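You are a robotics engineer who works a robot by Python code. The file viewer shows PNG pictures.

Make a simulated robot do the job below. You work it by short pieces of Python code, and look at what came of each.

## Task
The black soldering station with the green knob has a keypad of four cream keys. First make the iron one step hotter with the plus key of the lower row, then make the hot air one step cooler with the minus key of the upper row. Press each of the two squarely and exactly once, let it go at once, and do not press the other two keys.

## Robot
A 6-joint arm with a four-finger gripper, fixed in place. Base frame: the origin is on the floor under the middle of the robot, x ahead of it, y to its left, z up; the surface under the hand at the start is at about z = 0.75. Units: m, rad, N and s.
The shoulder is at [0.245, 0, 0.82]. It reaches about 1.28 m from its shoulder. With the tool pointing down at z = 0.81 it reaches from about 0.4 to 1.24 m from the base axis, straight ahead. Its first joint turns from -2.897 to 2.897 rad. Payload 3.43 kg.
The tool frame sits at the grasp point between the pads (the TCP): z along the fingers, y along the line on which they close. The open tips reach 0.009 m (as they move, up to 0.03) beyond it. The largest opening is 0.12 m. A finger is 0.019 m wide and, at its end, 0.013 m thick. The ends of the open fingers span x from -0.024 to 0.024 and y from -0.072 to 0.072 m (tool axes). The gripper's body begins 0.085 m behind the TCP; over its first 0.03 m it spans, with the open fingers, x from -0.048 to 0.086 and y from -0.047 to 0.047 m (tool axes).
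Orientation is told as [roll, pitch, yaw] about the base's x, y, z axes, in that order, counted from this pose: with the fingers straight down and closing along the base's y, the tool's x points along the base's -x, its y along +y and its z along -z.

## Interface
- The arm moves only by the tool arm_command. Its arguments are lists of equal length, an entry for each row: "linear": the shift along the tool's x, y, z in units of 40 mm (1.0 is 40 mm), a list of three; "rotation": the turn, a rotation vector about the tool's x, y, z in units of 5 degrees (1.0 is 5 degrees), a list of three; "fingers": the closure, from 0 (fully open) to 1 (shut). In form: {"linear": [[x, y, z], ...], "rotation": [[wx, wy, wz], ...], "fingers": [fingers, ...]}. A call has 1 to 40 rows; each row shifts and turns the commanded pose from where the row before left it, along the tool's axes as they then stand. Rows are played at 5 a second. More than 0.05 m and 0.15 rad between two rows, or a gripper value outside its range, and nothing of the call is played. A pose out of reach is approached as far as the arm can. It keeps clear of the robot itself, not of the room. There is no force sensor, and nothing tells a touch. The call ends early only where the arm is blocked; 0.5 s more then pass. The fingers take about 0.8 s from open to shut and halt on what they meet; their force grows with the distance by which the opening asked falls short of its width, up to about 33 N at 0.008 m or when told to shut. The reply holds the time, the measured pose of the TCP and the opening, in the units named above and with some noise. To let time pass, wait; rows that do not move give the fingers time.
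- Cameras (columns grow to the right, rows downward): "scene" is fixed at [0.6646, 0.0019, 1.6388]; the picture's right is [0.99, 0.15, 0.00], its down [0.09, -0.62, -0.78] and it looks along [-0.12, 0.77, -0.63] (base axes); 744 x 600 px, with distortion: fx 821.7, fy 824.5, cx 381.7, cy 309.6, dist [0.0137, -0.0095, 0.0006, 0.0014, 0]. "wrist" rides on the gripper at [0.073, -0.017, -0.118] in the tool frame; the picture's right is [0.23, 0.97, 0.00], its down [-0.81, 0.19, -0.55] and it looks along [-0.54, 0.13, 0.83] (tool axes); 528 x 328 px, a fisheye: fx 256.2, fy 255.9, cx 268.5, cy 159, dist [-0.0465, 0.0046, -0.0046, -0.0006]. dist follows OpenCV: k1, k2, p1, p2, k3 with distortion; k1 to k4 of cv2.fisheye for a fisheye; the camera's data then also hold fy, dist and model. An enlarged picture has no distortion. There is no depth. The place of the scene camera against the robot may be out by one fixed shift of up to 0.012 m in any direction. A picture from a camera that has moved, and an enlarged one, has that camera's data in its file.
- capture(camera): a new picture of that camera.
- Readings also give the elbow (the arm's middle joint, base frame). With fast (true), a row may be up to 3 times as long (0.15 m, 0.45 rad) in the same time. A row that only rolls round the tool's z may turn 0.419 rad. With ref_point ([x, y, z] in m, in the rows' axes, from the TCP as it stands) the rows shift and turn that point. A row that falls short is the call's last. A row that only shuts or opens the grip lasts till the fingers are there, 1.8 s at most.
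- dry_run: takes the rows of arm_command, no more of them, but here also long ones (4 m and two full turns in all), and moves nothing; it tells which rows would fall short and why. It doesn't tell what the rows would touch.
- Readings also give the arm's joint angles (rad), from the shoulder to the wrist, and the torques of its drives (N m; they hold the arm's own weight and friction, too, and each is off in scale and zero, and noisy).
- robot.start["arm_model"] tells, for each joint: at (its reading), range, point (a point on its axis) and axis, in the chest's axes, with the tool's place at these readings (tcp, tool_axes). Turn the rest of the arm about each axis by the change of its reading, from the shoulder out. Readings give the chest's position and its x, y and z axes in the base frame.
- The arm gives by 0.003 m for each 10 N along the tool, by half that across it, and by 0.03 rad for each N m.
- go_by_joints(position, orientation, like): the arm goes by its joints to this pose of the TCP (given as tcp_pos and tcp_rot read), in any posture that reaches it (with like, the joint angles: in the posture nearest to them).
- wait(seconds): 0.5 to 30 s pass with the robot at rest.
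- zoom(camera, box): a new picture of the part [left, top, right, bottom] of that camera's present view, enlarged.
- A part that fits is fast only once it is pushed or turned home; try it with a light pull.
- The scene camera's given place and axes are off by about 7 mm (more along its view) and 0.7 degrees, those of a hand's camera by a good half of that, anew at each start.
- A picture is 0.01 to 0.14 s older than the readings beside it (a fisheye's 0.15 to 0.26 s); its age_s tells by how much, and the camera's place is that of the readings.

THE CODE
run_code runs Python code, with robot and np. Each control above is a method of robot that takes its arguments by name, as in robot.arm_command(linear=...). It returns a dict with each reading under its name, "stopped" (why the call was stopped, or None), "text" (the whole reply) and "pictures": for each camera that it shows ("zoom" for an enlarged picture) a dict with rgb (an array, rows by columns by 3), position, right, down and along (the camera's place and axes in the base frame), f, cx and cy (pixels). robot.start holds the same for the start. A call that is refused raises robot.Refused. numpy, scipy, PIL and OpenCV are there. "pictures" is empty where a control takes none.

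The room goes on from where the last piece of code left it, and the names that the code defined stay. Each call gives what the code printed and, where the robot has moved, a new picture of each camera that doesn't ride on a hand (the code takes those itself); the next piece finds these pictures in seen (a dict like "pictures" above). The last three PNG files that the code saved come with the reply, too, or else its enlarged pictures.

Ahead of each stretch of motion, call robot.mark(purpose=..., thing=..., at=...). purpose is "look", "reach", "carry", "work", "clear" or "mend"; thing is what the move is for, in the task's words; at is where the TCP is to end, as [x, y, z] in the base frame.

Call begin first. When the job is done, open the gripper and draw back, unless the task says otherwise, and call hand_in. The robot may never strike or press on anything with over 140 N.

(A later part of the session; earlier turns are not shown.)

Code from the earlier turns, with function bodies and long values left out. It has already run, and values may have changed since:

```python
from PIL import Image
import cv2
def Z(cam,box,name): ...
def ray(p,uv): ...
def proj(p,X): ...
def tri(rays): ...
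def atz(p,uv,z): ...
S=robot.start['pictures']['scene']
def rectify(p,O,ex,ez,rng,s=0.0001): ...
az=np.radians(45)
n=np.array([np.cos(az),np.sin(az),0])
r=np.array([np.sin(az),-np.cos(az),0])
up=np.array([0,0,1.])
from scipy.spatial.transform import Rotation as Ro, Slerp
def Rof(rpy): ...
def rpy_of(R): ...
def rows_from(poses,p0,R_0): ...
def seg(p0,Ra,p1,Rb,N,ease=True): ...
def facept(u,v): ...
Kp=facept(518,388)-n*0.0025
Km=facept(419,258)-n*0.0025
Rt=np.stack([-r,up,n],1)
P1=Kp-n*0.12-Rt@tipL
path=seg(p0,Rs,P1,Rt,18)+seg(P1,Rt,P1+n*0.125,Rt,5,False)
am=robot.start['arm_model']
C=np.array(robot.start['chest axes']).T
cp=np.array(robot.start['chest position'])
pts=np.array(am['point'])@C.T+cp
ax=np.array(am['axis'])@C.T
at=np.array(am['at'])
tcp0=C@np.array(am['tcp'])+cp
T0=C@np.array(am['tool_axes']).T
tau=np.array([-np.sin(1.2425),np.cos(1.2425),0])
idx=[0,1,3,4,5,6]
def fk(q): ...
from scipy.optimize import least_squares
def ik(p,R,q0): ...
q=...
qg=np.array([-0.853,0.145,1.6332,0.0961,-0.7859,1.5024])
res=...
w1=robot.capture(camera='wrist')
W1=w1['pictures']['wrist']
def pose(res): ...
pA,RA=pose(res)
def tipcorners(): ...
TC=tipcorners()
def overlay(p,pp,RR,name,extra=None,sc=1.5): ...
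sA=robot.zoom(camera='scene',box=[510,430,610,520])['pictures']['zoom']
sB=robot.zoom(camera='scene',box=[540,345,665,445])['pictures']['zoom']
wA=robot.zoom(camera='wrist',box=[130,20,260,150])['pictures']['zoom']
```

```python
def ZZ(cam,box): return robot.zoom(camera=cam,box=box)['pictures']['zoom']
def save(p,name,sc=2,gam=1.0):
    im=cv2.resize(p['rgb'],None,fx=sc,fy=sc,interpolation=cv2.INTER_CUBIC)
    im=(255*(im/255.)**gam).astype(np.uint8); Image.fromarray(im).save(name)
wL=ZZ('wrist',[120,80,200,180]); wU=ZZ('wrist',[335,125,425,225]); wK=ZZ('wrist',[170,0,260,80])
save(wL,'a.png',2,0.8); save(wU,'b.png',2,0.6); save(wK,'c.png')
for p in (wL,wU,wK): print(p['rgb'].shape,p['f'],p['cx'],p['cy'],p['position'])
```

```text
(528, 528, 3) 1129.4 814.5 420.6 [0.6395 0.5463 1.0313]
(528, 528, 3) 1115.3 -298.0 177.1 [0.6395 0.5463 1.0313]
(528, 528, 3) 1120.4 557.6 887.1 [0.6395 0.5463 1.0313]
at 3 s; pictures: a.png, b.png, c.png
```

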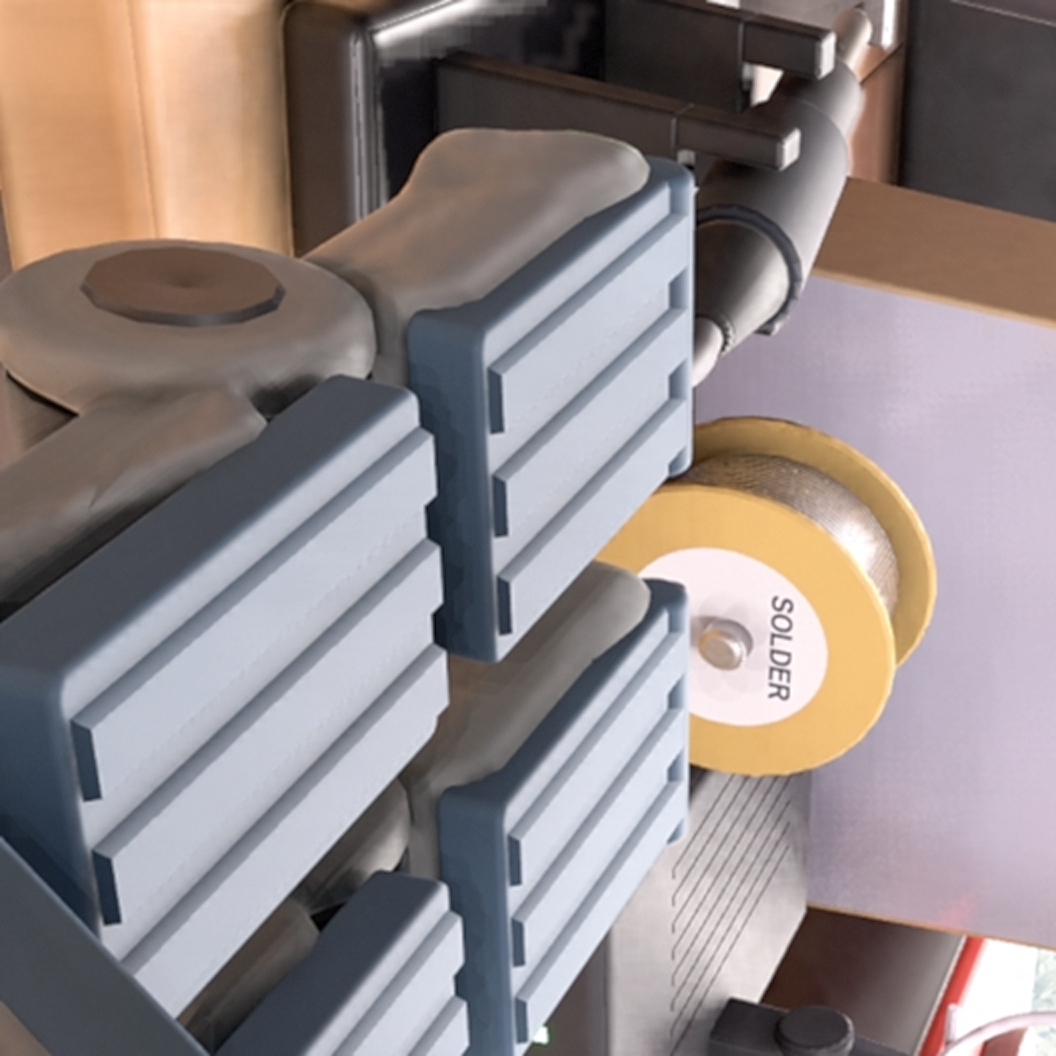

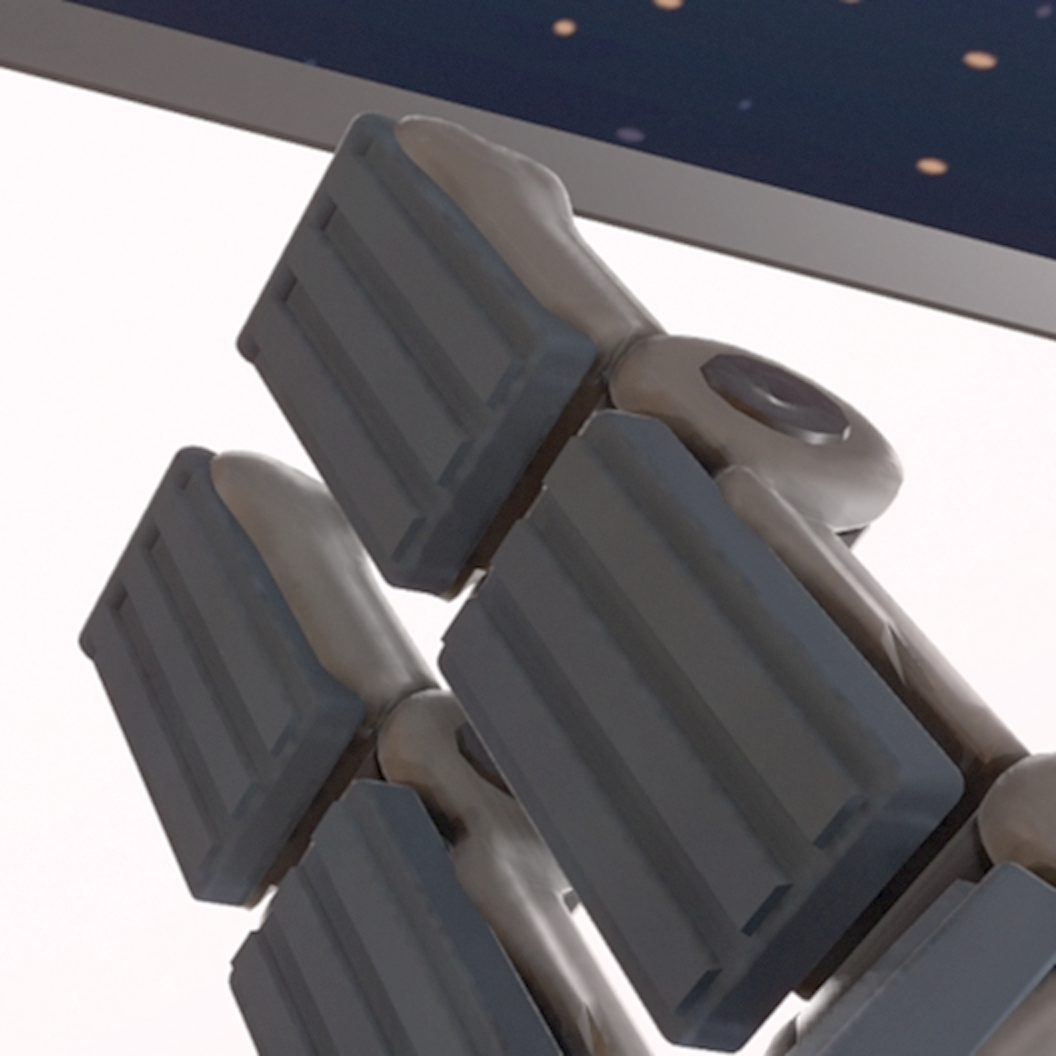

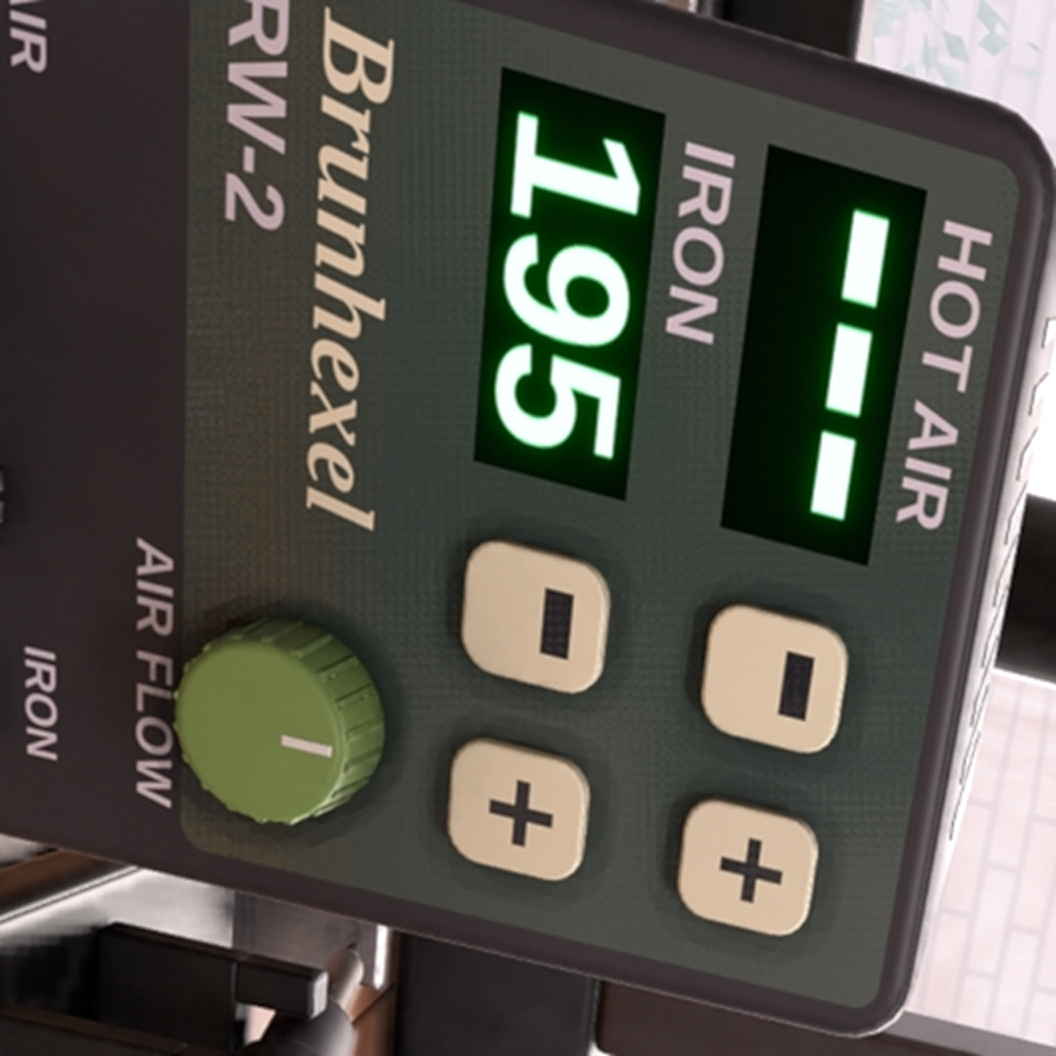

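```python
obs=[] # (cam, picture, poseindex, name, uv)
poses_=[(pA,RA)]
def add(cam,p,i,sc,d):
    for k,uv in d.items(): obs.append((cam,p,i,k,(np.array(uv,float)+0.5)/sc-0.5))
add('w',wL,0,2,{'rib,-1,1,1':(496,402),'rib,-1,1,0':(501,505),'rib,-1,1,-1':(505,606),'rib,-1,-1,1':(516,860),'rib,-1,-1,0':(519,943),'rib,-1,-1,-1':(522,1021),
 'grv,-1,1,0.5':(677,292),'grv,-1,1,-0.5':(677,382),'grv,-1,-1,0.5':(676,696),'grv,-1,-1,-0.5':(676,768),
 'tip,-1,1,1':(694,163),'tip,-1,1,-1':(692,468),'tip,-1,-1,1':(687,582),'tip,-1,-1,-1':(688,832)})
add('w',wU,0,2,{'grv,1,1,0.5':(326,215),'grv,1,1,-0.5':(287,289),'grv,1,-1,0.5':(153,540),'grv,1,-1,-0.5':(118,602),
 'rib,1,1,1':(506,385),'rib,1,1,0':(455,463),'rib,1,1,-1':(408,538),'rib,1,-1,1':(285,732),'rib,1,-1,0':(243,805),
 'tip,1,1,1':(356,112),'tip,1,1,-1':(234,346),'tip,1,-1,1':(180,446),'tip,1,-1,-1':(77,641)})
add('s',sA,0,1.5,{'rib,-1,1,1':(280,329),'rib,-1,1,0':(322,365),'rib,-1,1,-1':(363,402),'rib,-1,-1,1':(480,504),'rib,-1,-1,0':(523,542),'rib,-1,-1,-1':(566,579),
 'grv,-1,1,0.5':(469,235),'grv,-1,1,-0.5':(511,270),'grv,-1,-1,0.5':(671,407),'grv,-1,-1,-0.5':(714,443),
 'tip,-1,1,1':(440,186),'tip,-1,1,-1':(578,301),'tip,-1,-1,1':(641,355),'tip,-1,-1,-1':(783,477)})
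add('w',wK,0,2,{'iBL':(502,68),'iTL':(665,114),'iTR':(626,500),'iBR':(474,460),'aBL':(768,145),'aTL':(927,190),'aTR':(868,566),'aBR':(721,525),'lm':(557,624),'um':(796,686),'lp':(521,814),'up':(751,871),'knob':(306,746)})
add('s',sB,0,1.5,{'aTL':(564,40),'aTR':(770,184),'aBR':(746,277),'aBL':(543,131),'iTL':(529,189),'iTR':(730,334),'iBR':(708,424),'iBL':(508,277),'um':(829,285),'lm':(788,434),'up':(953,386),'lp':(910,536),'knob':(794,668)})
# nominal wrist mount in tool frame
def camR(p): return np.stack([p['right'],p['down'],p['along']],1)
Mt=RA.T@(wK['position']-pA); MR=RA.T@camR(wK); print(Mt,MR)
Mt=np.array([0.073,-0.017,-0.118]); MR=Ro.from_matrix(MR).as_matrix()
SR=Ro.from_matrix(camR(S)).as_matrix(); Sp=np.array(S['position'])
names=['iBL','iTL','iTR','iBR','aBL','aTL','aTR','aBR','lm','um','lp','up','knob']
def unpack(x):
    d=dict(st=x[0:3],sr=x[3:6],wt=x[6:9],wr=x[9:12],K=x[12:15],az=x[15],g=x[16:27],f=x[27:33],pe=x[33:].reshape(-1,6)); return d
def stpt(d,k):
    a=d['az']; n_=np.array([np.cos(a),np.sin(a),0]); r_=np.array([np.sin(a),-np.cos(a),0])
    px,pz,dl,dr,db,dt,mz,h,kx,kz,kh=d['g']
    t={'lp':(0,0,0),'up':(0,pz,0),'lm':(-px,mz,0),'um':(-px,pz+mz,0),'knob':(kx,kz,-kh),'Km':(-px,pz,0)}
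    for pre,o in(('i',0),('a',pz)):
        t[pre+'BL']=(dl,db+o,h);t[pre+'TL']=(dl,dt+o,h);t[pre+'TR']=(dr,dt+o,h);t[pre+'BR']=(dr,db+o,h)
    u=t[k]; return d['K']+u[0]*r_+u[1]*up+u[2]*n_
def fpt(d,k):
    ty,sy,sx,j=k.split(','); sy,sx,j=float(sy),float(sx),float(j)
    xc,s,zr,zg,yy,hw=d['f']
    if ty=='rib': return np.array([sx*xc+j*s,sy*(yy+0.0003),zr])
    if ty=='grv': return np.array([sx*xc+j*s,sy*(yy+0.0003),zg])
    return np.array([sx*xc+j*hw,sy*(yy+0.0002),0.009])
def tp(d,i):
    p,R=poses_[i]; e=d['pe'][i]; return p+e[:3],Ro.from_rotvec(e[3:]).as_matrix()@R
def campose(d,cam,i):
    if cam=='s': return Sp+d['st'],Ro.from_rotvec(d['sr']).as_matrix()@SR
    p,R=tp(d,i); return p+R@(Mt+d['wt']),R@Ro.from_rotvec(d['wr']).as_matrix()@MR
def resid(x,show=False):
    d=unpack(x); out=[]; cache={}
    for cam,p,i,k,uv in obs:
        if (cam,i) not in cache: cache[cam,i]=campose(d,cam,i)+tp(d,i)
        o,Rc,pp,RR=cache[cam,i]
        X=pp+RR@fpt(d,k) if ',' in k else stpt(d,k)
        c=Rc.T@(X-o); e=(np.array([p['cx'],p['cy']])+p['f']*c[:2]/c[2]-uv)*c[2]/p['f']
        if show: print(cam,i,k,(e*1000).round(2))
        out+=list(e/(0.0003 if k.startswith('tip') else 0.00012))
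    out+=list(d['st']/0.009)+list(d['sr']/0.01)+list(d['wt']/0.003)+list(d['wr']/0.006)
    out+=[(d['f'][0]-0.0145)/0.0004,(d['f'][4]-0.060)/0.0003,(d['f'][5]-0.0095)/0.0003]
    out+=list((d['pe']/np.array([0.0003]*3+[0.002]*3)).ravel())
    return np.array(out)
x0=np.r_[np.zeros(12),Kp,az,[0.02,0.026,-0.066,-0.033,-0.008,0.008,0.002,0.0025,-0.003,-0.02,0.013],[0.0145,0.006,-0.012,0.007,0.06,0.0095],np.zeros(6)]
def solve(x0):
    sol=least_squares(resid,x0,x_scale=0.001); d=unpack(sol.x); cov=np.linalg.inv(sol.jac.T@sol.jac)
    print('rms',np.sqrt(np.mean(sol.fun**2)))
    for k,v in d.items(): print(k,v)
    print('az',np.degrees(d['az']),'sd K',np.sqrt(np.diag(cov))[12:16])
    return sol.x,d,cov
xs,D,cov=solve(x0)
print('old',Kp)
pp,RR=tp(D,0); print('key in tool',RR.T@(D['K']-pp))
```

```text
[ 0.0713 -0.0159 -0.117 ] [[ 0.2283 -0.8097 -0.5407]
 [ 0.9736  0.1905  0.1257]
 [ 0.0012 -0.5551  0.8318]]
rms 0.9427682603609678
st [0.0091 0.0067 0.0016]
sr [-0.0021 -0.0042 -0.0006]
wt [ 0.0005  0.001  -0.0044]
wr [ 0.0016  0.0121 -0.0013]
K [0.8674 0.6931 0.9764]
az 0.7899063512791847
g [ 0.02    0.0261 -0.067  -0.0331 -0.0086  0.0074  0.0019  0.0029 -0.004
 -0.0205  0.0112]
f [ 0.0139  0.0058 -0.0179  0.0065  0.0598  0.0096]
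pe [[-0.     -0.     -0.      0.0011  0.0001 -0.0002]]
az 45.25830013887552 sd K [0.0007 0.0007 0.0006 0.0043]
old [0.853  0.6804 0.9824]
key in tool [ 0.0127 -0.0703  0.1478]
at 3 s; pictures: none, as the robot has not moved
```

```python
cmdp,cmdR=P1.copy(),Rt.copy()
def play(path):
    global cmdp,cmdR
    res=robot.arm_command(**rows_from(path,cmdp,cmdR)); cmdp,cmdR=path[-1]; print(res['text'],res['stopped']); return res
tipL=np.array([0.0139,-0.0648,0.009]); tipR=np.array([-0.0139,-0.0648,0.009])
P2=cmdp+(D['K']-n*0.015-(pp+RR@tipL))
print(P2)
robot.mark(purpose='reach',thing='plus key of the lower row',at=P2.tolist())
res2=play(seg(cmdp,cmdR,P2,cmdR,7))
pB,RB=pose(res2)
print(res2['pictures'].keys())
w2=robot.capture(camera='wrist')['pictures']['wrist']
uv=proj(w2,D['K'])[0]; print(uv,w2['position'],camR(w2))
wK2=ZZ('wrist',[130,0,270,140]); sK2=ZZ('scene',[580,345,680,445])
save(wK2,'a.png'); save(sK2,'b.png',1.5)
```

```text
[0.8599 0.666  1.0426]
t: 5.7
tcp_pos: [0.8589, 0.6648, 1.043]
tcp_rot: [1.566, -0.001, -0.785]
finger_gap: 0.12
joint angles: [-0.855, 0.365, 0.0, 2.124, 1.522, -0.07, 0.04]
joint torques: [-0.57, -32.44, 0.64, -20.6, -0.23, -0.1, 0.12]
elbow: [0.3593, 0.1341, 1.2862]
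joints allow a turn about the tool's z of: [3.142, -3.142]
chest position: [0.2563, 0.0003, 0.8164]
chest axes: [[0.9999, 0.0003, -0.0132], [-0.0003, 1.0, 0.0], [0.0132, 0.0, 0.9999]] None
dict_keys([])
[167.9519  93.2898] [0.7252 0.6342 1.027 ] [[-0.1586  0.1841  0.97  ]
 [ 0.1677 -0.9632  0.2102]
 [ 0.973   0.196   0.1218]]
at 6 s; pictures: scene, a.png, b.png
```

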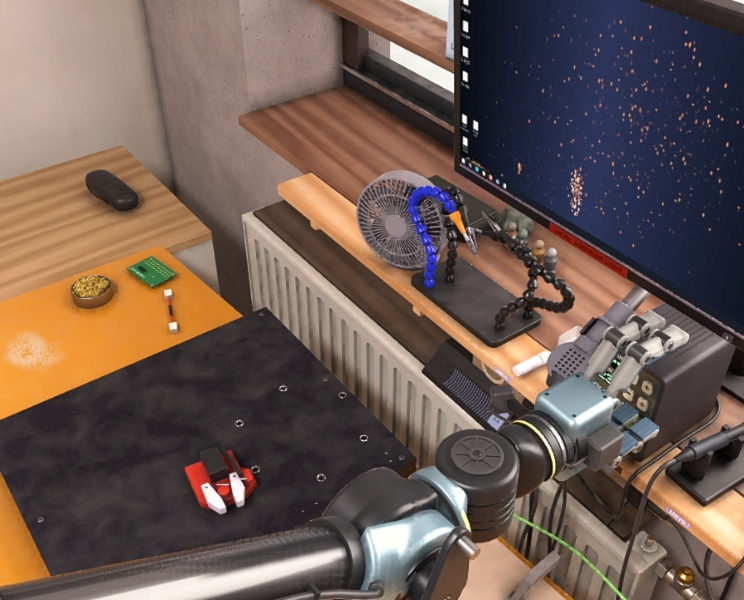

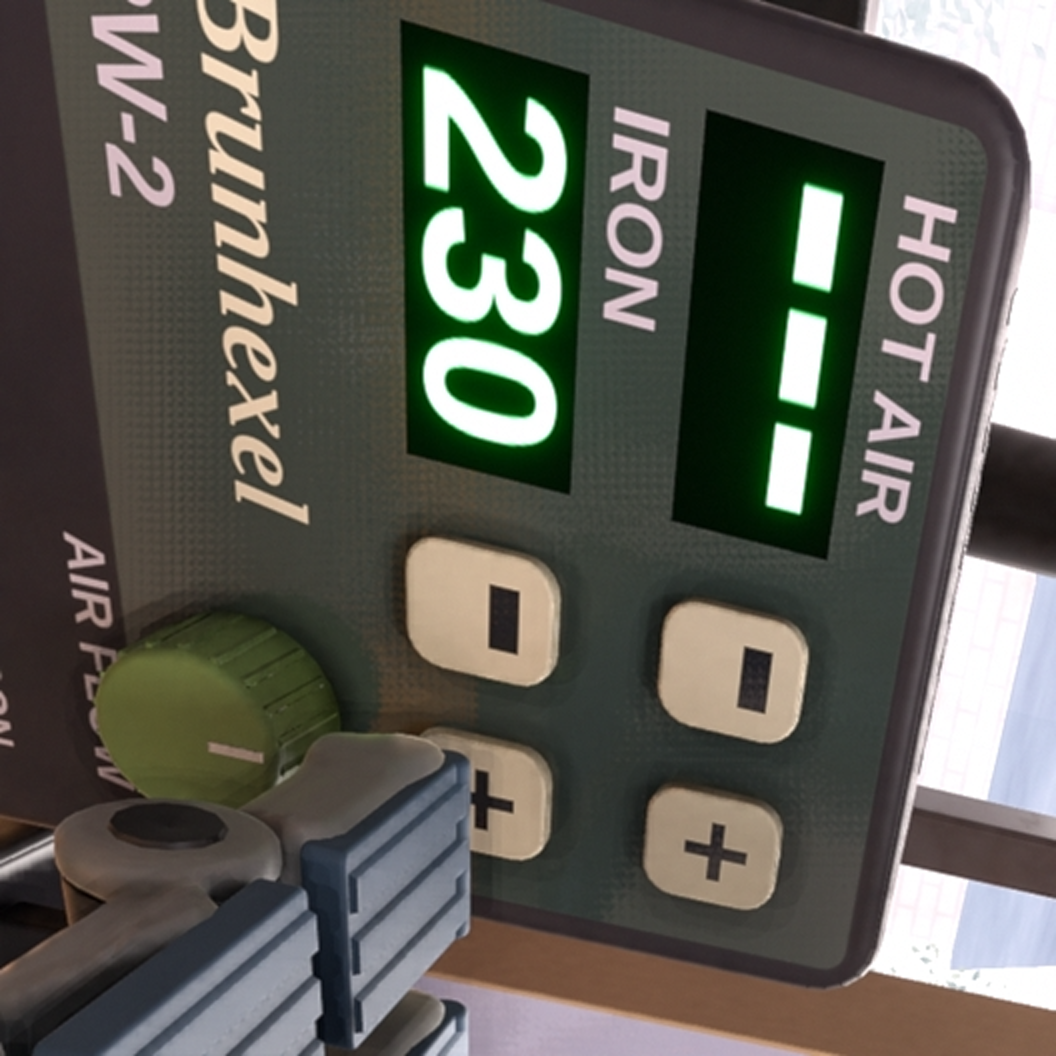

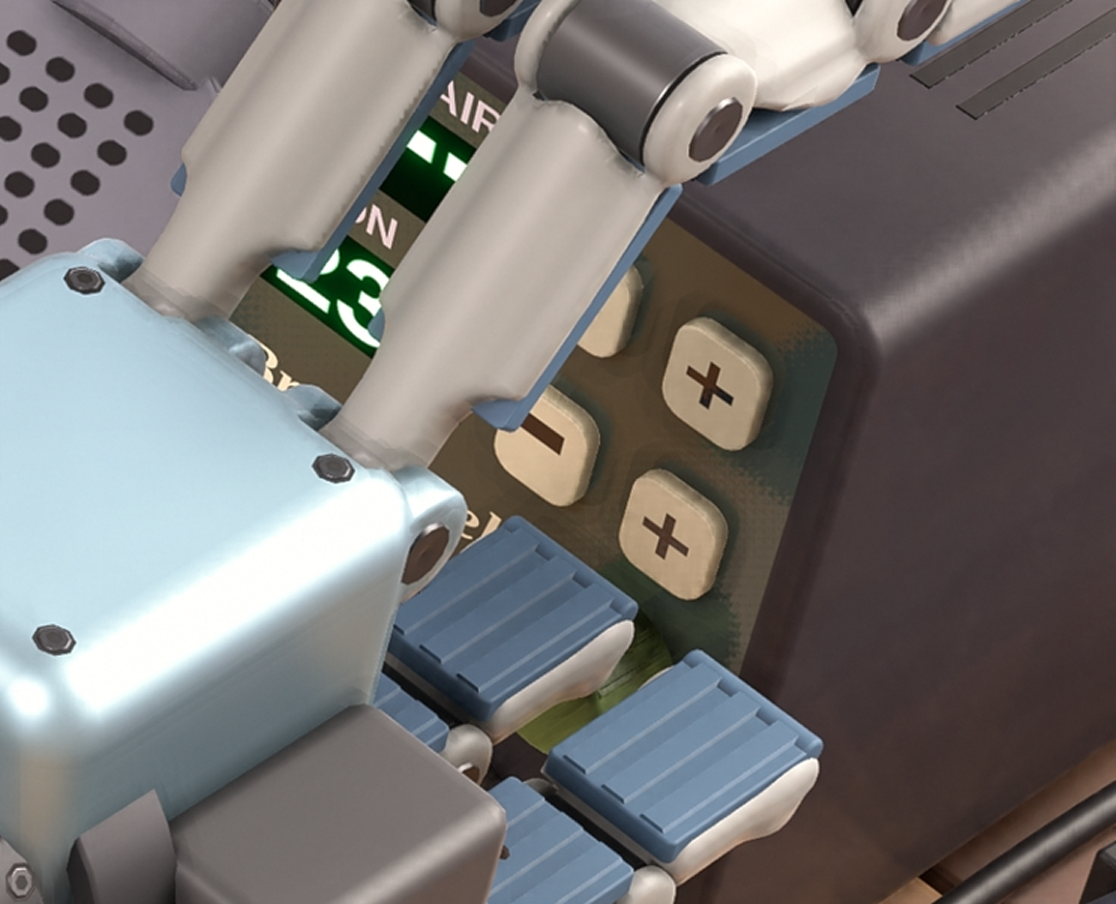

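```python
poses_.append((pB,RB))
add('w',wK2,1,2,{'iBL':(400,19),'iTL':(590,73),'iTR':(571,494),'iBR':(407,453),'aBL':(706,109),'aTL':(885,161),'aTR':(828,559),'aBR':(673,520),'lm':(504,620),'um':(755,680),'up':(716,855),'knob':(236,752),
 'rib,-1,1,1':(353,894),'rib,-1,1,0':(357,960),'rib,-1,1,-1':(360,1024),'tip,-1,1,1':(470,757),'tip,-1,1,-1':(470,933)})
add('s',sK2,1,1.5,{'up':(709,384),'lp':(665,535),'rib,-1,1,0':(428,650),'rib,-1,1,-1':(469,682),'rib,-1,-1,1':(574,764),'rib,-1,-1,0':(616,798),'rib,-1,-1,-1':(658,833),
 'grv,-1,1,0.5':(545,562),'grv,-1,1,-0.5':(586,596),'grv,-1,-1,0.5':(731,696),'grv,-1,-1,-0.5':(773,730),'tip,-1,1,1':(514,513),'tip,-1,1,-1':(641,607),'tip,-1,-1,1':(696,646),'tip,-1,-1,-1':(826,744)})
_res=resid
def resid(x,show=False):
    o=_res(x,show); m=len(x)-33; o[-m:]*=np.tile([0.4]*3+[0.6]*3,m//6); return o
xs,D,cov=solve(np.r_[xs,np.zeros(6)])
pp,RR=tp(D,1); print('key in tool',RR.T@(D['K']-pp),'rel tip',RR.T@(D['K']-pp)-tipL, 'rpy',rpy_of(RR),pp,cmdp)
o=resid(xs); print(np.abs(o).max())
ims=[]
for i in range(3):
    rr=robot.wait(seconds=5); print(rr['t'],rr['tcp_pos'],rr['tcp_rot'],rr['joint torques'])
    ims.append(np.rot90(ZZ('wrist',[130,0,270,140])['rgb']))
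Image.fromarray(np.hstack(ims)).save('a.png')
```

```text
rms 1.5079424019534906
st [ 0.0121  0.0114 -0.0081]
sr [ 0.0013 -0.0061  0.0032]
wt [ 0.0007  0.0008 -0.003 ]
wr [-0.001   0.0064 -0.0019]
K [0.8661 0.6908 0.9791]
az 0.790582898655015
g [ 0.0197  0.0257 -0.0661 -0.0327 -0.0085  0.0072  0.0018  0.0029 -0.004
 -0.0204  0.0109]
f [ 0.0139  0.0059 -0.0175  0.0064  0.0595  0.0096]
pe [[ 0.0004 -0.0005  0.0007  0.0035 -0.0038  0.0027]
 [-0.0005  0.0004 -0.0006 -0.0036  0.0045 -0.0053]]
az 45.29706344815124 sd K [0.0006 0.0006 0.0006 0.004 ]
key in tool [ 0.0128 -0.0631  0.0242] rel tip [-0.0011  0.0017  0.0152] rpy [ 1.5603 -0.0003 -0.7903] [0.8584 0.6652 1.0424] [0.8599 0.666  1.0426]
8.675945951591617
10.7 [0.8591, 0.6653, 1.0429] [1.566, -0.001, -0.785] [-0.32, -32.86, 0.66, -20.25, -0.16, -0.08, 0.1]
15.7 [0.8592, 0.6653, 1.0429] [1.566, -0.001, -0.785] [-0.2, -32.85, 0.82, -20.32, -0.19, -0.08, 0.13]
20.7 [0.8592, 0.6653, 1.0429] [1.566, -0.001, -0.785] [0.05, -32.79, 0.83, -20.33, -0.2, -0.12, 0.1]
at 21 s; pictures: scene, a.png
```

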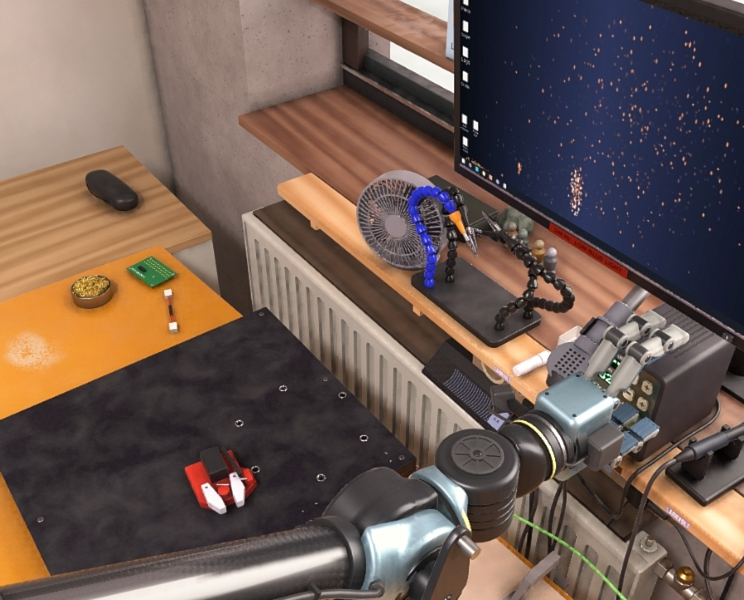

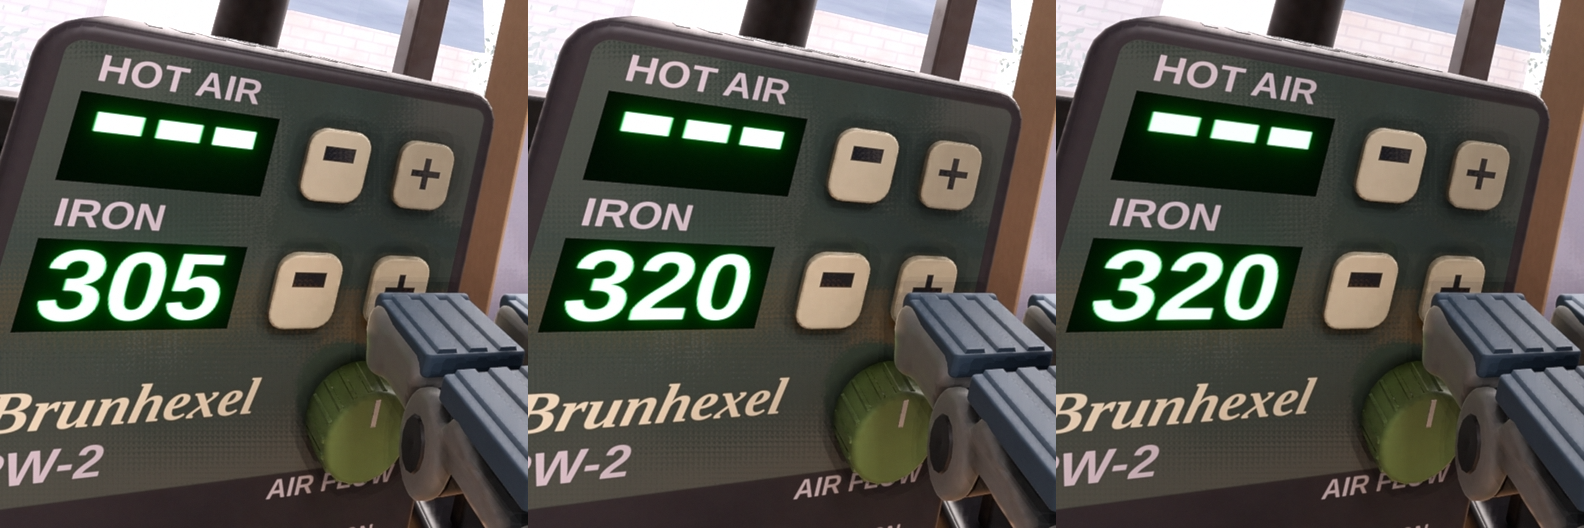

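```python
_=resid(xs,True)
wK3=ZZ('wrist',[130,0,270,140]); sK3=ZZ('scene',[580,345,680,445])
print(wK3['position'],camR(wK3))
pC,RC=pose(rr); print(RC.T@(wK3['position']-pC), Ro.from_matrix((RC@MR).T@camR(wK3)).as_rotvec())
def shift(a,b,box):
    x0,y0,x1,y1=box; A=cv2.cvtColor(a,cv2.COLOR_RGB2GRAY)[y0:y1,x0:x1].astype(np.float32); B=cv2.cvtColor(b,cv2.COLOR_RGB2GRAY)[y0:y1,x0:x1].astype(np.float32)
    Wm=np.eye(2,3,dtype=np.float32); cc,Wm=cv2.findTransformECC(A,B,Wm,cv2.MOTION_TRANSLATION); return Wm[:,2],cc
print('keys',shift(wK2['rgb'],wK3['rgb'],(300,280,430,470)),'finger',shift(wK2['rgb'],wK3['rgb'],(20,420,200,520)))
print('scene finger',shift(sK2['rgb'],sK3['rgb'],(370,450,550,570)))
sF=ZZ('scene',[608,390,664,450]); save(sF,'a.png',1.5); save(wK3,'b.png')
```

```text
w 0 rib,-1,1,1 [ 0.13 -0.09]
w 0 rib,-1,1,0 [0.11 0.19]
w 0 rib,-1,1,-1 [0.12 0.29]
w 0 rib,-1,-1,1 [0.1  0.15]
w 0 rib,-1,-1,0 [0.13 0.24]
w 0 rib,-1,-1,-1 [0.15 0.39]
w 0 grv,-1,1,0.5 [-0.28 -0.26]
w 0 grv,-1,1,-0.5 [-0.3  -0.03]
w 0 grv,-1,-1,0.5 [-0.33 -0.17]
w 0 grv,-1,-1,-0.5 [-0.36  0.08]
w 0 tip,-1,1,1 [-0.21  0.04]
w 0 tip,-1,1,-1 [-0.25 -0.22]
w 0 tip,-1,-1,1 [-0.    0.26]
w 0 tip,-1,-1,-1 [-0.2  -0.14]
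w 0 grv,1,1,0.5 [ 0.22 -0.12]
w 0 grv,1,1,-0.5 [ 0.17 -0.08]
w 0 grv,1,-1,0.5 [ 0.2 -0.1]
w 0 grv,1,-1,-0.5 [ 0.35 -0.13]
w 0 rib,1,1,1 [-0.24 -0.24]
w 0 rib,1,1,0 [-0.24  0.05]
w 0 rib,1,1,-1 [-0.33  0.29]
w 0 rib,1,-1,1 [-0.13  0.41]
w 0 rib,1,-1,0 [-0.05  0.  ]
w 0 tip,1,1,1 [ 0.27 -0.33]
w 0 tip,1,1,-1 [-0.01  0.06]
w 0 tip,1,-1,1 [ 0.15 -0.07]
w 0 tip,1,-1,-1 [0.04 0.21]
s 0 rib,-1,1,1 [-0.17 -0.22]
s 0 rib,-1,1,0 [-0.16 -0.14]
s 0 rib,-1,1,-1 [-0.   -0.12]
s 0 rib,-1,-1,1 [-0.04 -0.14]
s 0 rib,-1,-1,0 [ 0.05 -0.1 ]
s 0 rib,-1,-1,-1 [0.19 0.08]
s 0 grv,-1,1,0.5 [-0.07  0.13]
s 0 grv,-1,1,-0.5 [-0.02  0.24]
s 0 grv,-1,-1,0.5 [0.03 0.13]
s 0 grv,-1,-1,-0.5 [0.17 0.28]
s 0 tip,-1,1,1 [-0.08 -0.17]
s 0 tip,-1,1,-1 [-0.1  -0.04]
s 0 tip,-1,-1,1 [-0.06 -0.09]
s 0 tip,-1,-1,-1 [ 0.1  -0.17]
w 0 iBL [-0.03 -0.13]
w 0 iTL [0.07 0.03]
w 0 iTR [-0.07  0.05]
w 0 iBR [-0.05 -0.01]
w 0 aBL [ 0.05 -0.08]
w 0 aTL [0.05 0.03]
w 0 aTR [ 0.01 -0.07]
w 0 aBR [-0.04  0.09]
w 0 lm [-0.12  0.07]
w 0 um [-0.02  0.09]
w 0 lp [0.05 0.01]
w 0 up [0.12 0.02]
w 0 knob [-0.05 -0.04]
s 0 aTL [-0.   -0.14]
s 0 aTR [0.02 0.08]
s 0 aBR [-0.02  0.02]
s 0 aBL [-0.08 -0.02]
s 0 iTL [-0.02 -0.08]
s 0 iTR [0.08 0.12]
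s 0 iBR [-0.1   0.03]
s 0 iBL [-0.    0.04]
s 0 um [-0.1  -0.11]
s 0 lm [-0.07 -0.04]
s 0 up [0.01 0.03]
s 0 lp [-0.05 -0.03]
s 0 knob [-0.05  0.21]
w 1 iBL [0.08 0.13]
w 1 iTL [-0.07  0.18]
w 1 iTR [ 0.03 -0.03]
w 1 iBR [ 0.18 -0.04]
w 1 aBL [-0.02 -0.  ]
w 1 aTL [-0.06 -0.02]
w 1 aTR [-0.04 -0.05]
w 1 aBR [-0.06 -0.08]
w 1 lm [0.04 0.  ]
w 1 um [-0.03  0.03]
w 1 up [ 0.16 -0.35]
w 1 knob [ 0.23 -0.07]
w 1 rib,-1,1,1 [ 0.17 -0.  ]
w 1 rib,-1,1,0 [ 0.06 -0.13]
w 1 rib,-1,1,-1 [ 0.02 -0.39]
w 1 tip,-1,1,1 [-0.12 -0.32]
w 1 tip,-1,1,-1 [-0.27 -0.09]
s 1 up [0.09 0.17]
s 1 lp [0.08 0.24]
s 1 rib,-1,1,0 [0.5 0.7]
s 1 rib,-1,1,-1 [0.17 0.43]
s 1 rib,-1,-1,1 [0.13 0.35]
s 1 rib,-1,-1,0 [-0.17 -0.04]
s 1 rib,-1,-1,-1 [-0.42 -0.52]
s 1 grv,-1,1,0.5 [ 0.33 -0.43]
s 1 grv,-1,1,-0.5 [-0.01 -1.04]
s 1 grv,-1,-1,0.5 [-0.15  0.02]
s 1 grv,-1,-1,-0.5 [-0.43 -0.45]
s 1 tip,-1,1,1 [0.72 0.5 ]
s 1 tip,-1,1,-1 [0.3 0.4]
s 1 tip,-1,-1,1 [0.51 0.86]
s 1 tip,-1,-1,-1 [0.32 0.73]
[0.7255 0.6346 1.027 ] [[-0.1585  0.1839  0.97  ]
 [ 0.1677 -0.9632  0.21  ]
 [ 0.9731  0.196   0.1217]]
[ 0.0729 -0.0164 -0.1161] [ 0.0034  0.0002 -0.0016]
keys (array([-4.0258, -0.8974], dtype=float32), 0.9988905108523347) finger (array([ 0.0847, -0.1109], dtype=float32), 0.9976062007412134)
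scene finger (array([ 1.065 , -1.4159], dtype=float32), 0.9944927082883591)
at 21 s; pictures: a.png, b.png
```

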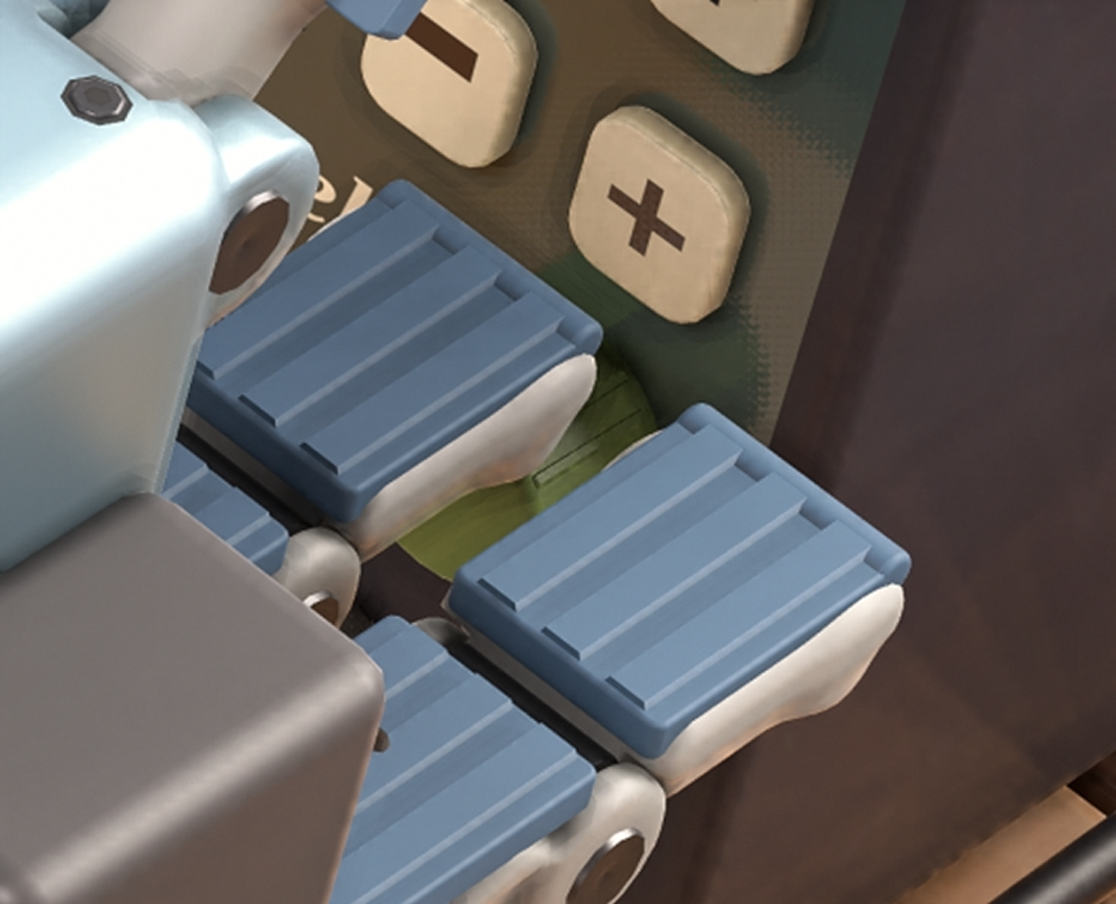

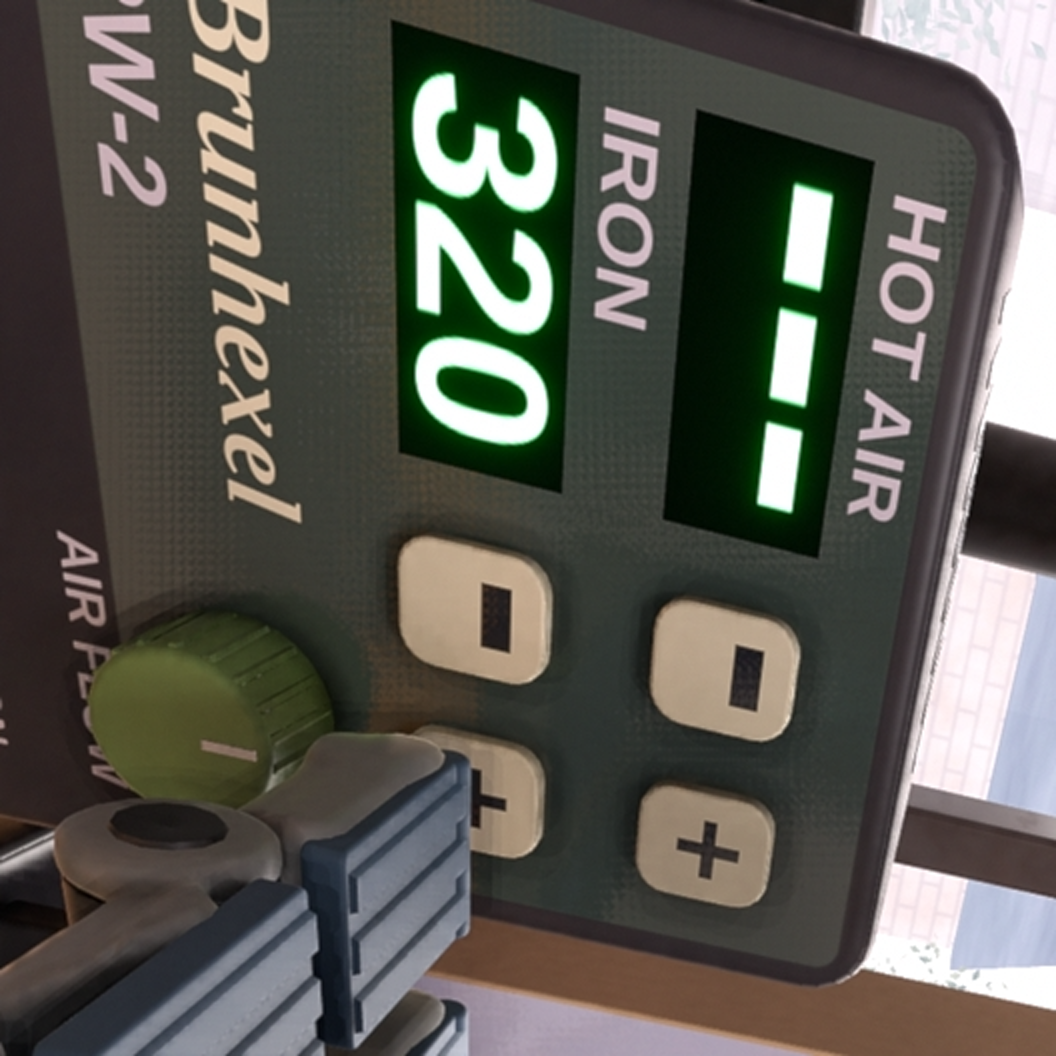

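```python
obs=[o for o in obs if o[2]==0]
poses_=[(pA,RA),(pC,RC),(pA,RA)]
obs=[(c_,p,(2 if c_=='w' else 0),k,uv) for c_,p,i,k,uv in obs]
add('w',wK3,1,2,{'iBL':(391,19),'iTL':(580,74),'iTR':(562,493),'iBR':(399,452),'aBL':(695,109),'aTL':(875,161),'aTR':(819,558),'aBR':(664,519),'lm':(496,617),'um':(746,679),'up':(708,850),'knob':(229,750),
 'rib,-1,1,1':(353,894),'rib,-1,1,0':(357,958),'rib,-1,1,-1':(360,1022),'tip,-1,1,1':(470,757),'tip,-1,1,-1':(470,933)})
add('s',sF,1,1.5,{'lp':(647,217),'rib,-1,1,0':(256,409),'rib,-1,1,-1':(319,458),'rib,-1,-1,1':(497,594),'rib,-1,-1,0':(561,642),'rib,-1,-1,-1':(625,691),
 'grv,-1,1,0.5':(448,240),'grv,-1,1,-0.5':(510,287),'grv,-1,-1,0.5':(751,465),'grv,-1,-1,-0.5':(816,514),'tip,-1,1,1':(399,174),'tip,-1,1,-1':(609,329),'tip,-1,-1,1':(699,397),'tip,-1,-1,-1':(918,558)})
def unpack(x):
    return dict(st=x[0:3],sr=x[3:6],wt=x[6:9],wr=x[9:12],K=x[12:15],az=x[15],g=x[16:27],f=x[27:36],pe=x[36:].reshape(-1,6))
def fpt(d,k):
    ty,sy,sx,j=k.split(','); sy,sx,j=float(sy),float(sx),float(j)
    xc,s,zr,zg,yy,hw,dyr,dyg,_=d['f']
    if ty=='rib': return np.array([sx*xc+j*s,sy*(yy+dyr),zr])
    if ty=='grv': return np.array([sx*xc+j*s,sy*(yy+dyg),zg])
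    return np.array([sx*xc+j*hw,sy*(yy+0.0002),0.009])
psig=[[0.0005]*3+[0.003]*3,[0.0005]*3+[0.003]*3,[0.002]*3+[0.008]*3]
def resid(x,show=False):
    d=unpack(x); out=[]; cache={}
    for cam,p,i,k,uv in obs:
        if (cam,i) not in cache: cache[cam,i]=campose(d,cam,i)+tp(d,i)
        o,Rc,pp,RR=cache[cam,i]
        X=pp+RR@fpt(d,k) if ',' in k else stpt(d,k)
        c=Rc.T@(X-o); e=(np.array([p['cx'],p['cy']])+p['f']*c[:2]/c[2]-uv)*c[2]/p['f']
        if show and np.abs(e).max()>0.00025: print(cam,i,k,(e*1000).round(2))
        out+=list(e/(0.0003 if k.startswith('tip') else 0.00012))
    out+=list(d['st']/0.009)+list(d['sr']/0.01)+list(d['wt']/0.003)+list(d['wr']/0.006)
    out+=[(d['f'][0]-0.0145)/0.0004,(d['f'][4]-0.060)/0.0003,(d['f'][5]-0.0095)/0.0003,(d['f'][6]-0.0003)/0.0005,(d['f'][7]-0.0003)/0.0005,d['f'][8]/0.001]
    out+=list((d['pe']/np.array(psig)).ravel())
    return np.array(out)
xs,D,cov=solve(np.r_[xs[:33],0.0003,0.0003,0,np.zeros(18)])
_=resid(xs,True)
def rel(x,i=1):
    d=unpack(x); pp,RR=tp(d,i); return RR.T@(d['K']-pp)-np.array([d['f'][0],-0.0648,0.009])
J=np.stack([(rel(xs+1e-6*e)-rel(xs))/1e-6 for e in np.eye(len(xs))],1)
print('key rel tip',rel(xs),'sd',np.sqrt(np.diag(J@cov@J.T)))
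```

```text
rms 0.6381402829705677
st [ 0.0107  0.0052 -0.0006]
sr [ 0.0005 -0.0039  0.0008]
wt [ 0.0016  0.0003 -0.0038]
wr [-0.0024  0.0039 -0.0032]
K [0.8674 0.6918 0.9778]
az 0.7896655705666034
g [ 0.02    0.026  -0.0668 -0.033  -0.0085  0.0074  0.002   0.0028 -0.0041
 -0.0204  0.0111]
f [ 0.014   0.0059 -0.0175  0.0063  0.0599  0.0097  0.0007  0.      0.    ]
pe [[ 0.0003 -0.0004 -0.      0.0018 -0.0017 -0.0016]
 [-0.0004  0.0004 -0.     -0.0005  0.0001 -0.0017]
 [ 0.0001 -0.0004  0.0009  0.0013  0.0018  0.0019]]
az 45.244504420256455 sd K [0.0005 0.0005 0.0005 0.0038]
w 2 rib,1,-1,1 [0.05 0.4 ]
w 2 tip,1,1,1 [ 0.26 -0.27]
w 1 rib,-1,1,-1 [-0.1 -0.4]
w 1 tip,-1,1,1 [ 0.05 -0.31]
key rel tip [-0.0015 -0.0001  0.0158] sd [0.0001 0.0003 0.0002]
at 21 s; pictures: none, as the robot has not moved
```

```python
base=cmdp+r*0.0015
path=[(cmdp+r*0.001+n*0.005,cmdR)]+[(base+n*s,cmdR) for s in (0.0105,0.0148,0.0193,0.0193,0.011,0.003)]
robot.mark(purpose='work',thing='plus key of the lower row',at=(base+n*0.0193).tolist())
res3=play(path)
ims=[np.rot90(ZZ('wrist',[130,0,270,140])['rgb'])]
rr=robot.wait(seconds=1.0); print(rr['t'],rr['tcp_pos'],rr['tcp_rot'])
wK4=ZZ('wrist',[130,0,270,140]); ims.append(np.rot90(wK4['rgb']))
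Image.fromarray(np.hstack(ims)).save('a.png')
sF2=ZZ('scene',[608,390,664,450]); save(sF2,'b.png',1.5)
```

```text
t: 22.5
tcp_pos: [0.8614, 0.6663, 1.0444]
tcp_rot: [1.566, -0.001, -0.785]
finger_gap: 0.12
joint angles: [-0.853, 0.37, 0.0, 2.119, 1.52, -0.068, 0.04]
joint torques: [0.21, -32.6, 0.71, -20.67, -0.15, -0.03, 0.06]
elbow: [0.3652, 0.1344, 1.2852]
joints allow a turn about the tool's z of: [3.142, -3.142]
chest position: [0.2563, 0.0003, 0.8163]
chest axes: [[0.9999, 0.0, -0.0133], [0.0, 1.0, 0.0], [0.0133, 0.0, 0.9999]] None
23.5 [0.8616, 0.6665, 1.0445] [1.566, -0.001, -0.785]
at 24 s; pictures: scene, a.png, b.png
```

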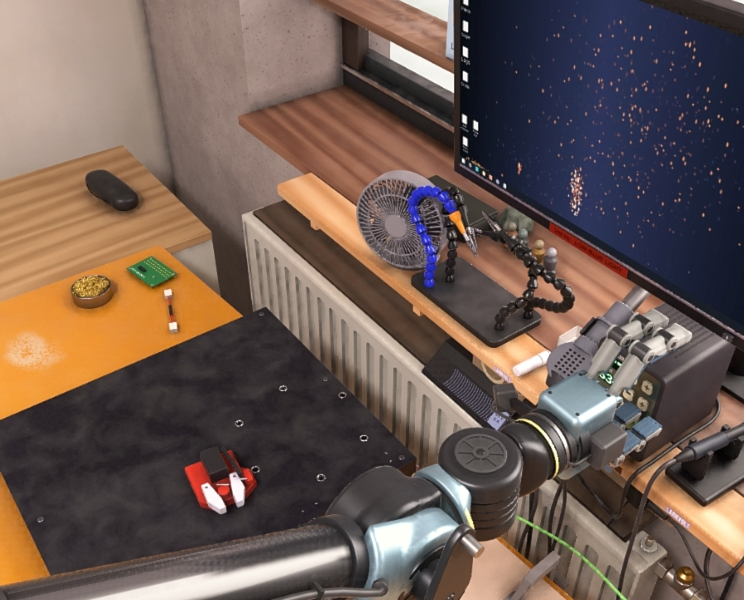

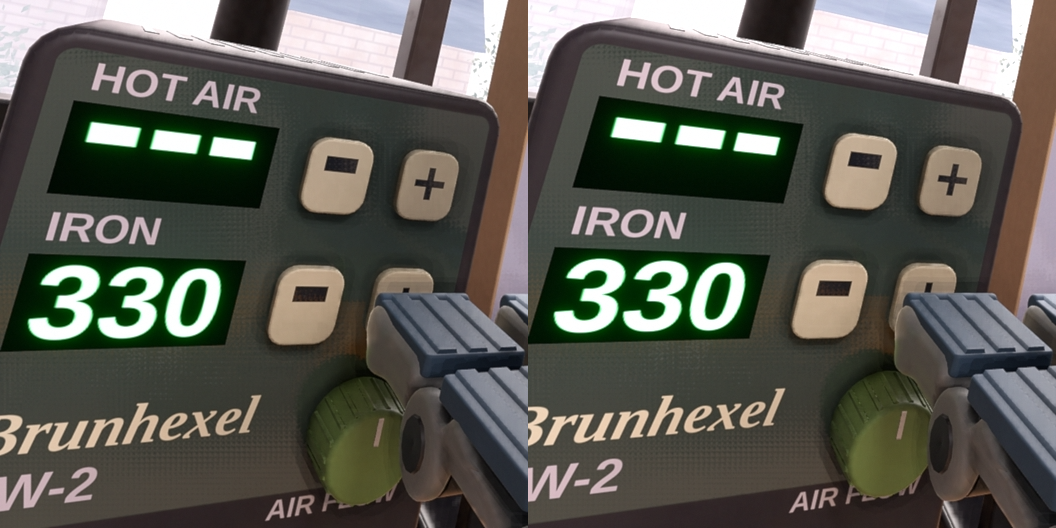

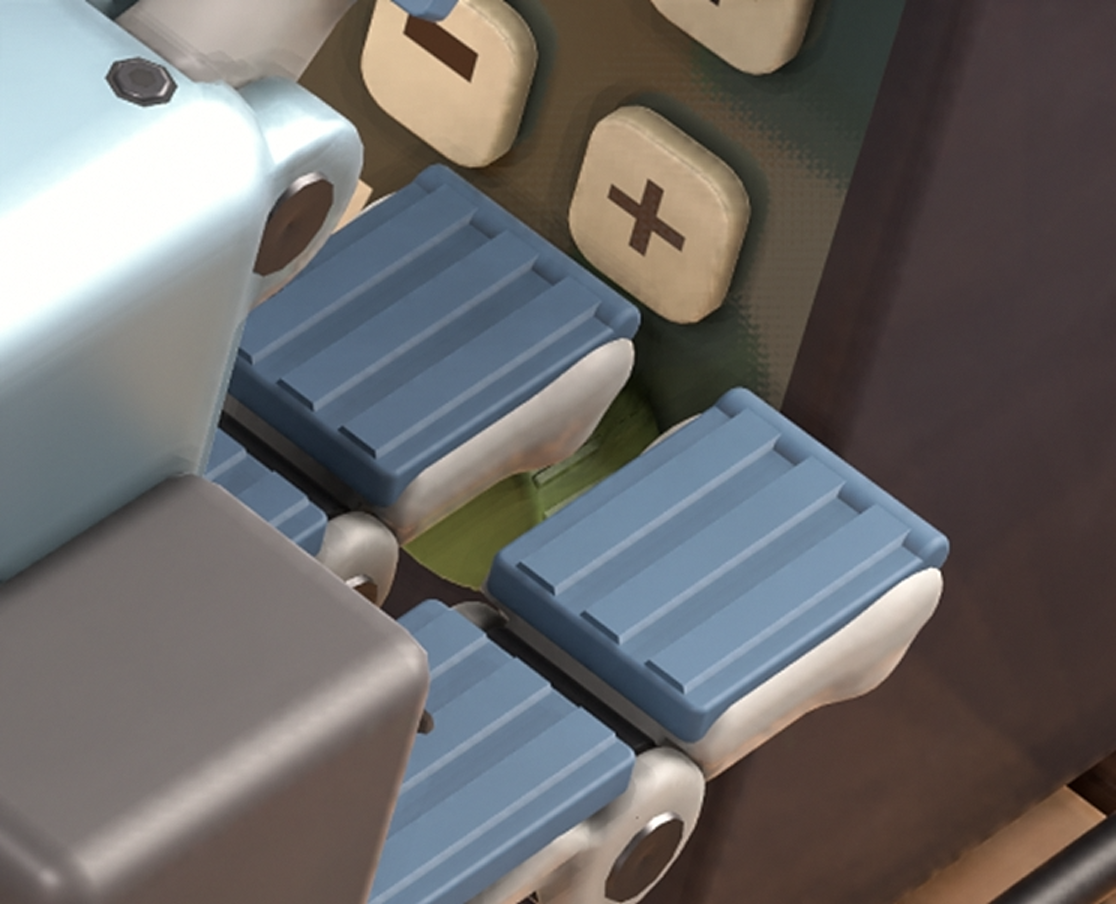

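```python
Km=stpt(D,'Km'); Kp=D['K']
tipL=np.array([0.014,-0.0648,0.009]); tipR=np.array([-0.014,-0.0648,0.009])
off=(base+Rt@tipL)-(Kp-n*0.0158)   # commanded tip minus true tip
Rm=Ro.from_euler('z',1.5,degrees=True).as_matrix()@Rt
P3=Km-n*0.0135+off-Rm@tipR
print(off,P3,P3-cmdp)
robot.mark(purpose='reach',thing='minus key of the upper row',at=P3.tolist())
res4=play(seg(cmdp,cmdR,P3,Rm,5))
rr=robot.wait(seconds=0.5); print(rr['t'],rr['tcp_pos'],rr['tcp_rot'])
pD,RD=pose(rr)
wK5=ZZ('wrist',[110,50,240,180]); save(wK5,'a.png',2,0.85)
sF3=ZZ('scene',[585,350,665,430]); save(sF3,'b.png',1.5)
```

```text
[ 0.0013  0.0007 -0.    ] [0.8286 0.7001 1.0686] [-0.0346  0.0329  0.026 ]
t: 24.9
tcp_pos: [0.8285, 0.6999, 1.0694]
tcp_rot: [1.568, 0.003, -0.761]
finger_gap: 0.12
joint angles: [-0.918, 0.351, 0.0, 2.065, 1.52, -0.11, 0.042]
joint torques: [-0.29, -32.43, 0.76, -20.75, -0.23, 0.03, 0.06]
elbow: [0.3485, 0.1345, 1.2889]
joints allow a turn about the tool's z of: [3.142, -3.142]
chest position: [0.2563, 0.0003, 0.8163]
chest axes: [[0.9999, 0.0, -0.0133], [0.0, 1.0, -0.0001], [0.0133, 0.0001, 0.9999]] None
25.4 [0.8288, 0.6996, 1.0694] [1.569, -0.001, -0.762]
at 25 s; pictures: scene, a.png, b.png
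```

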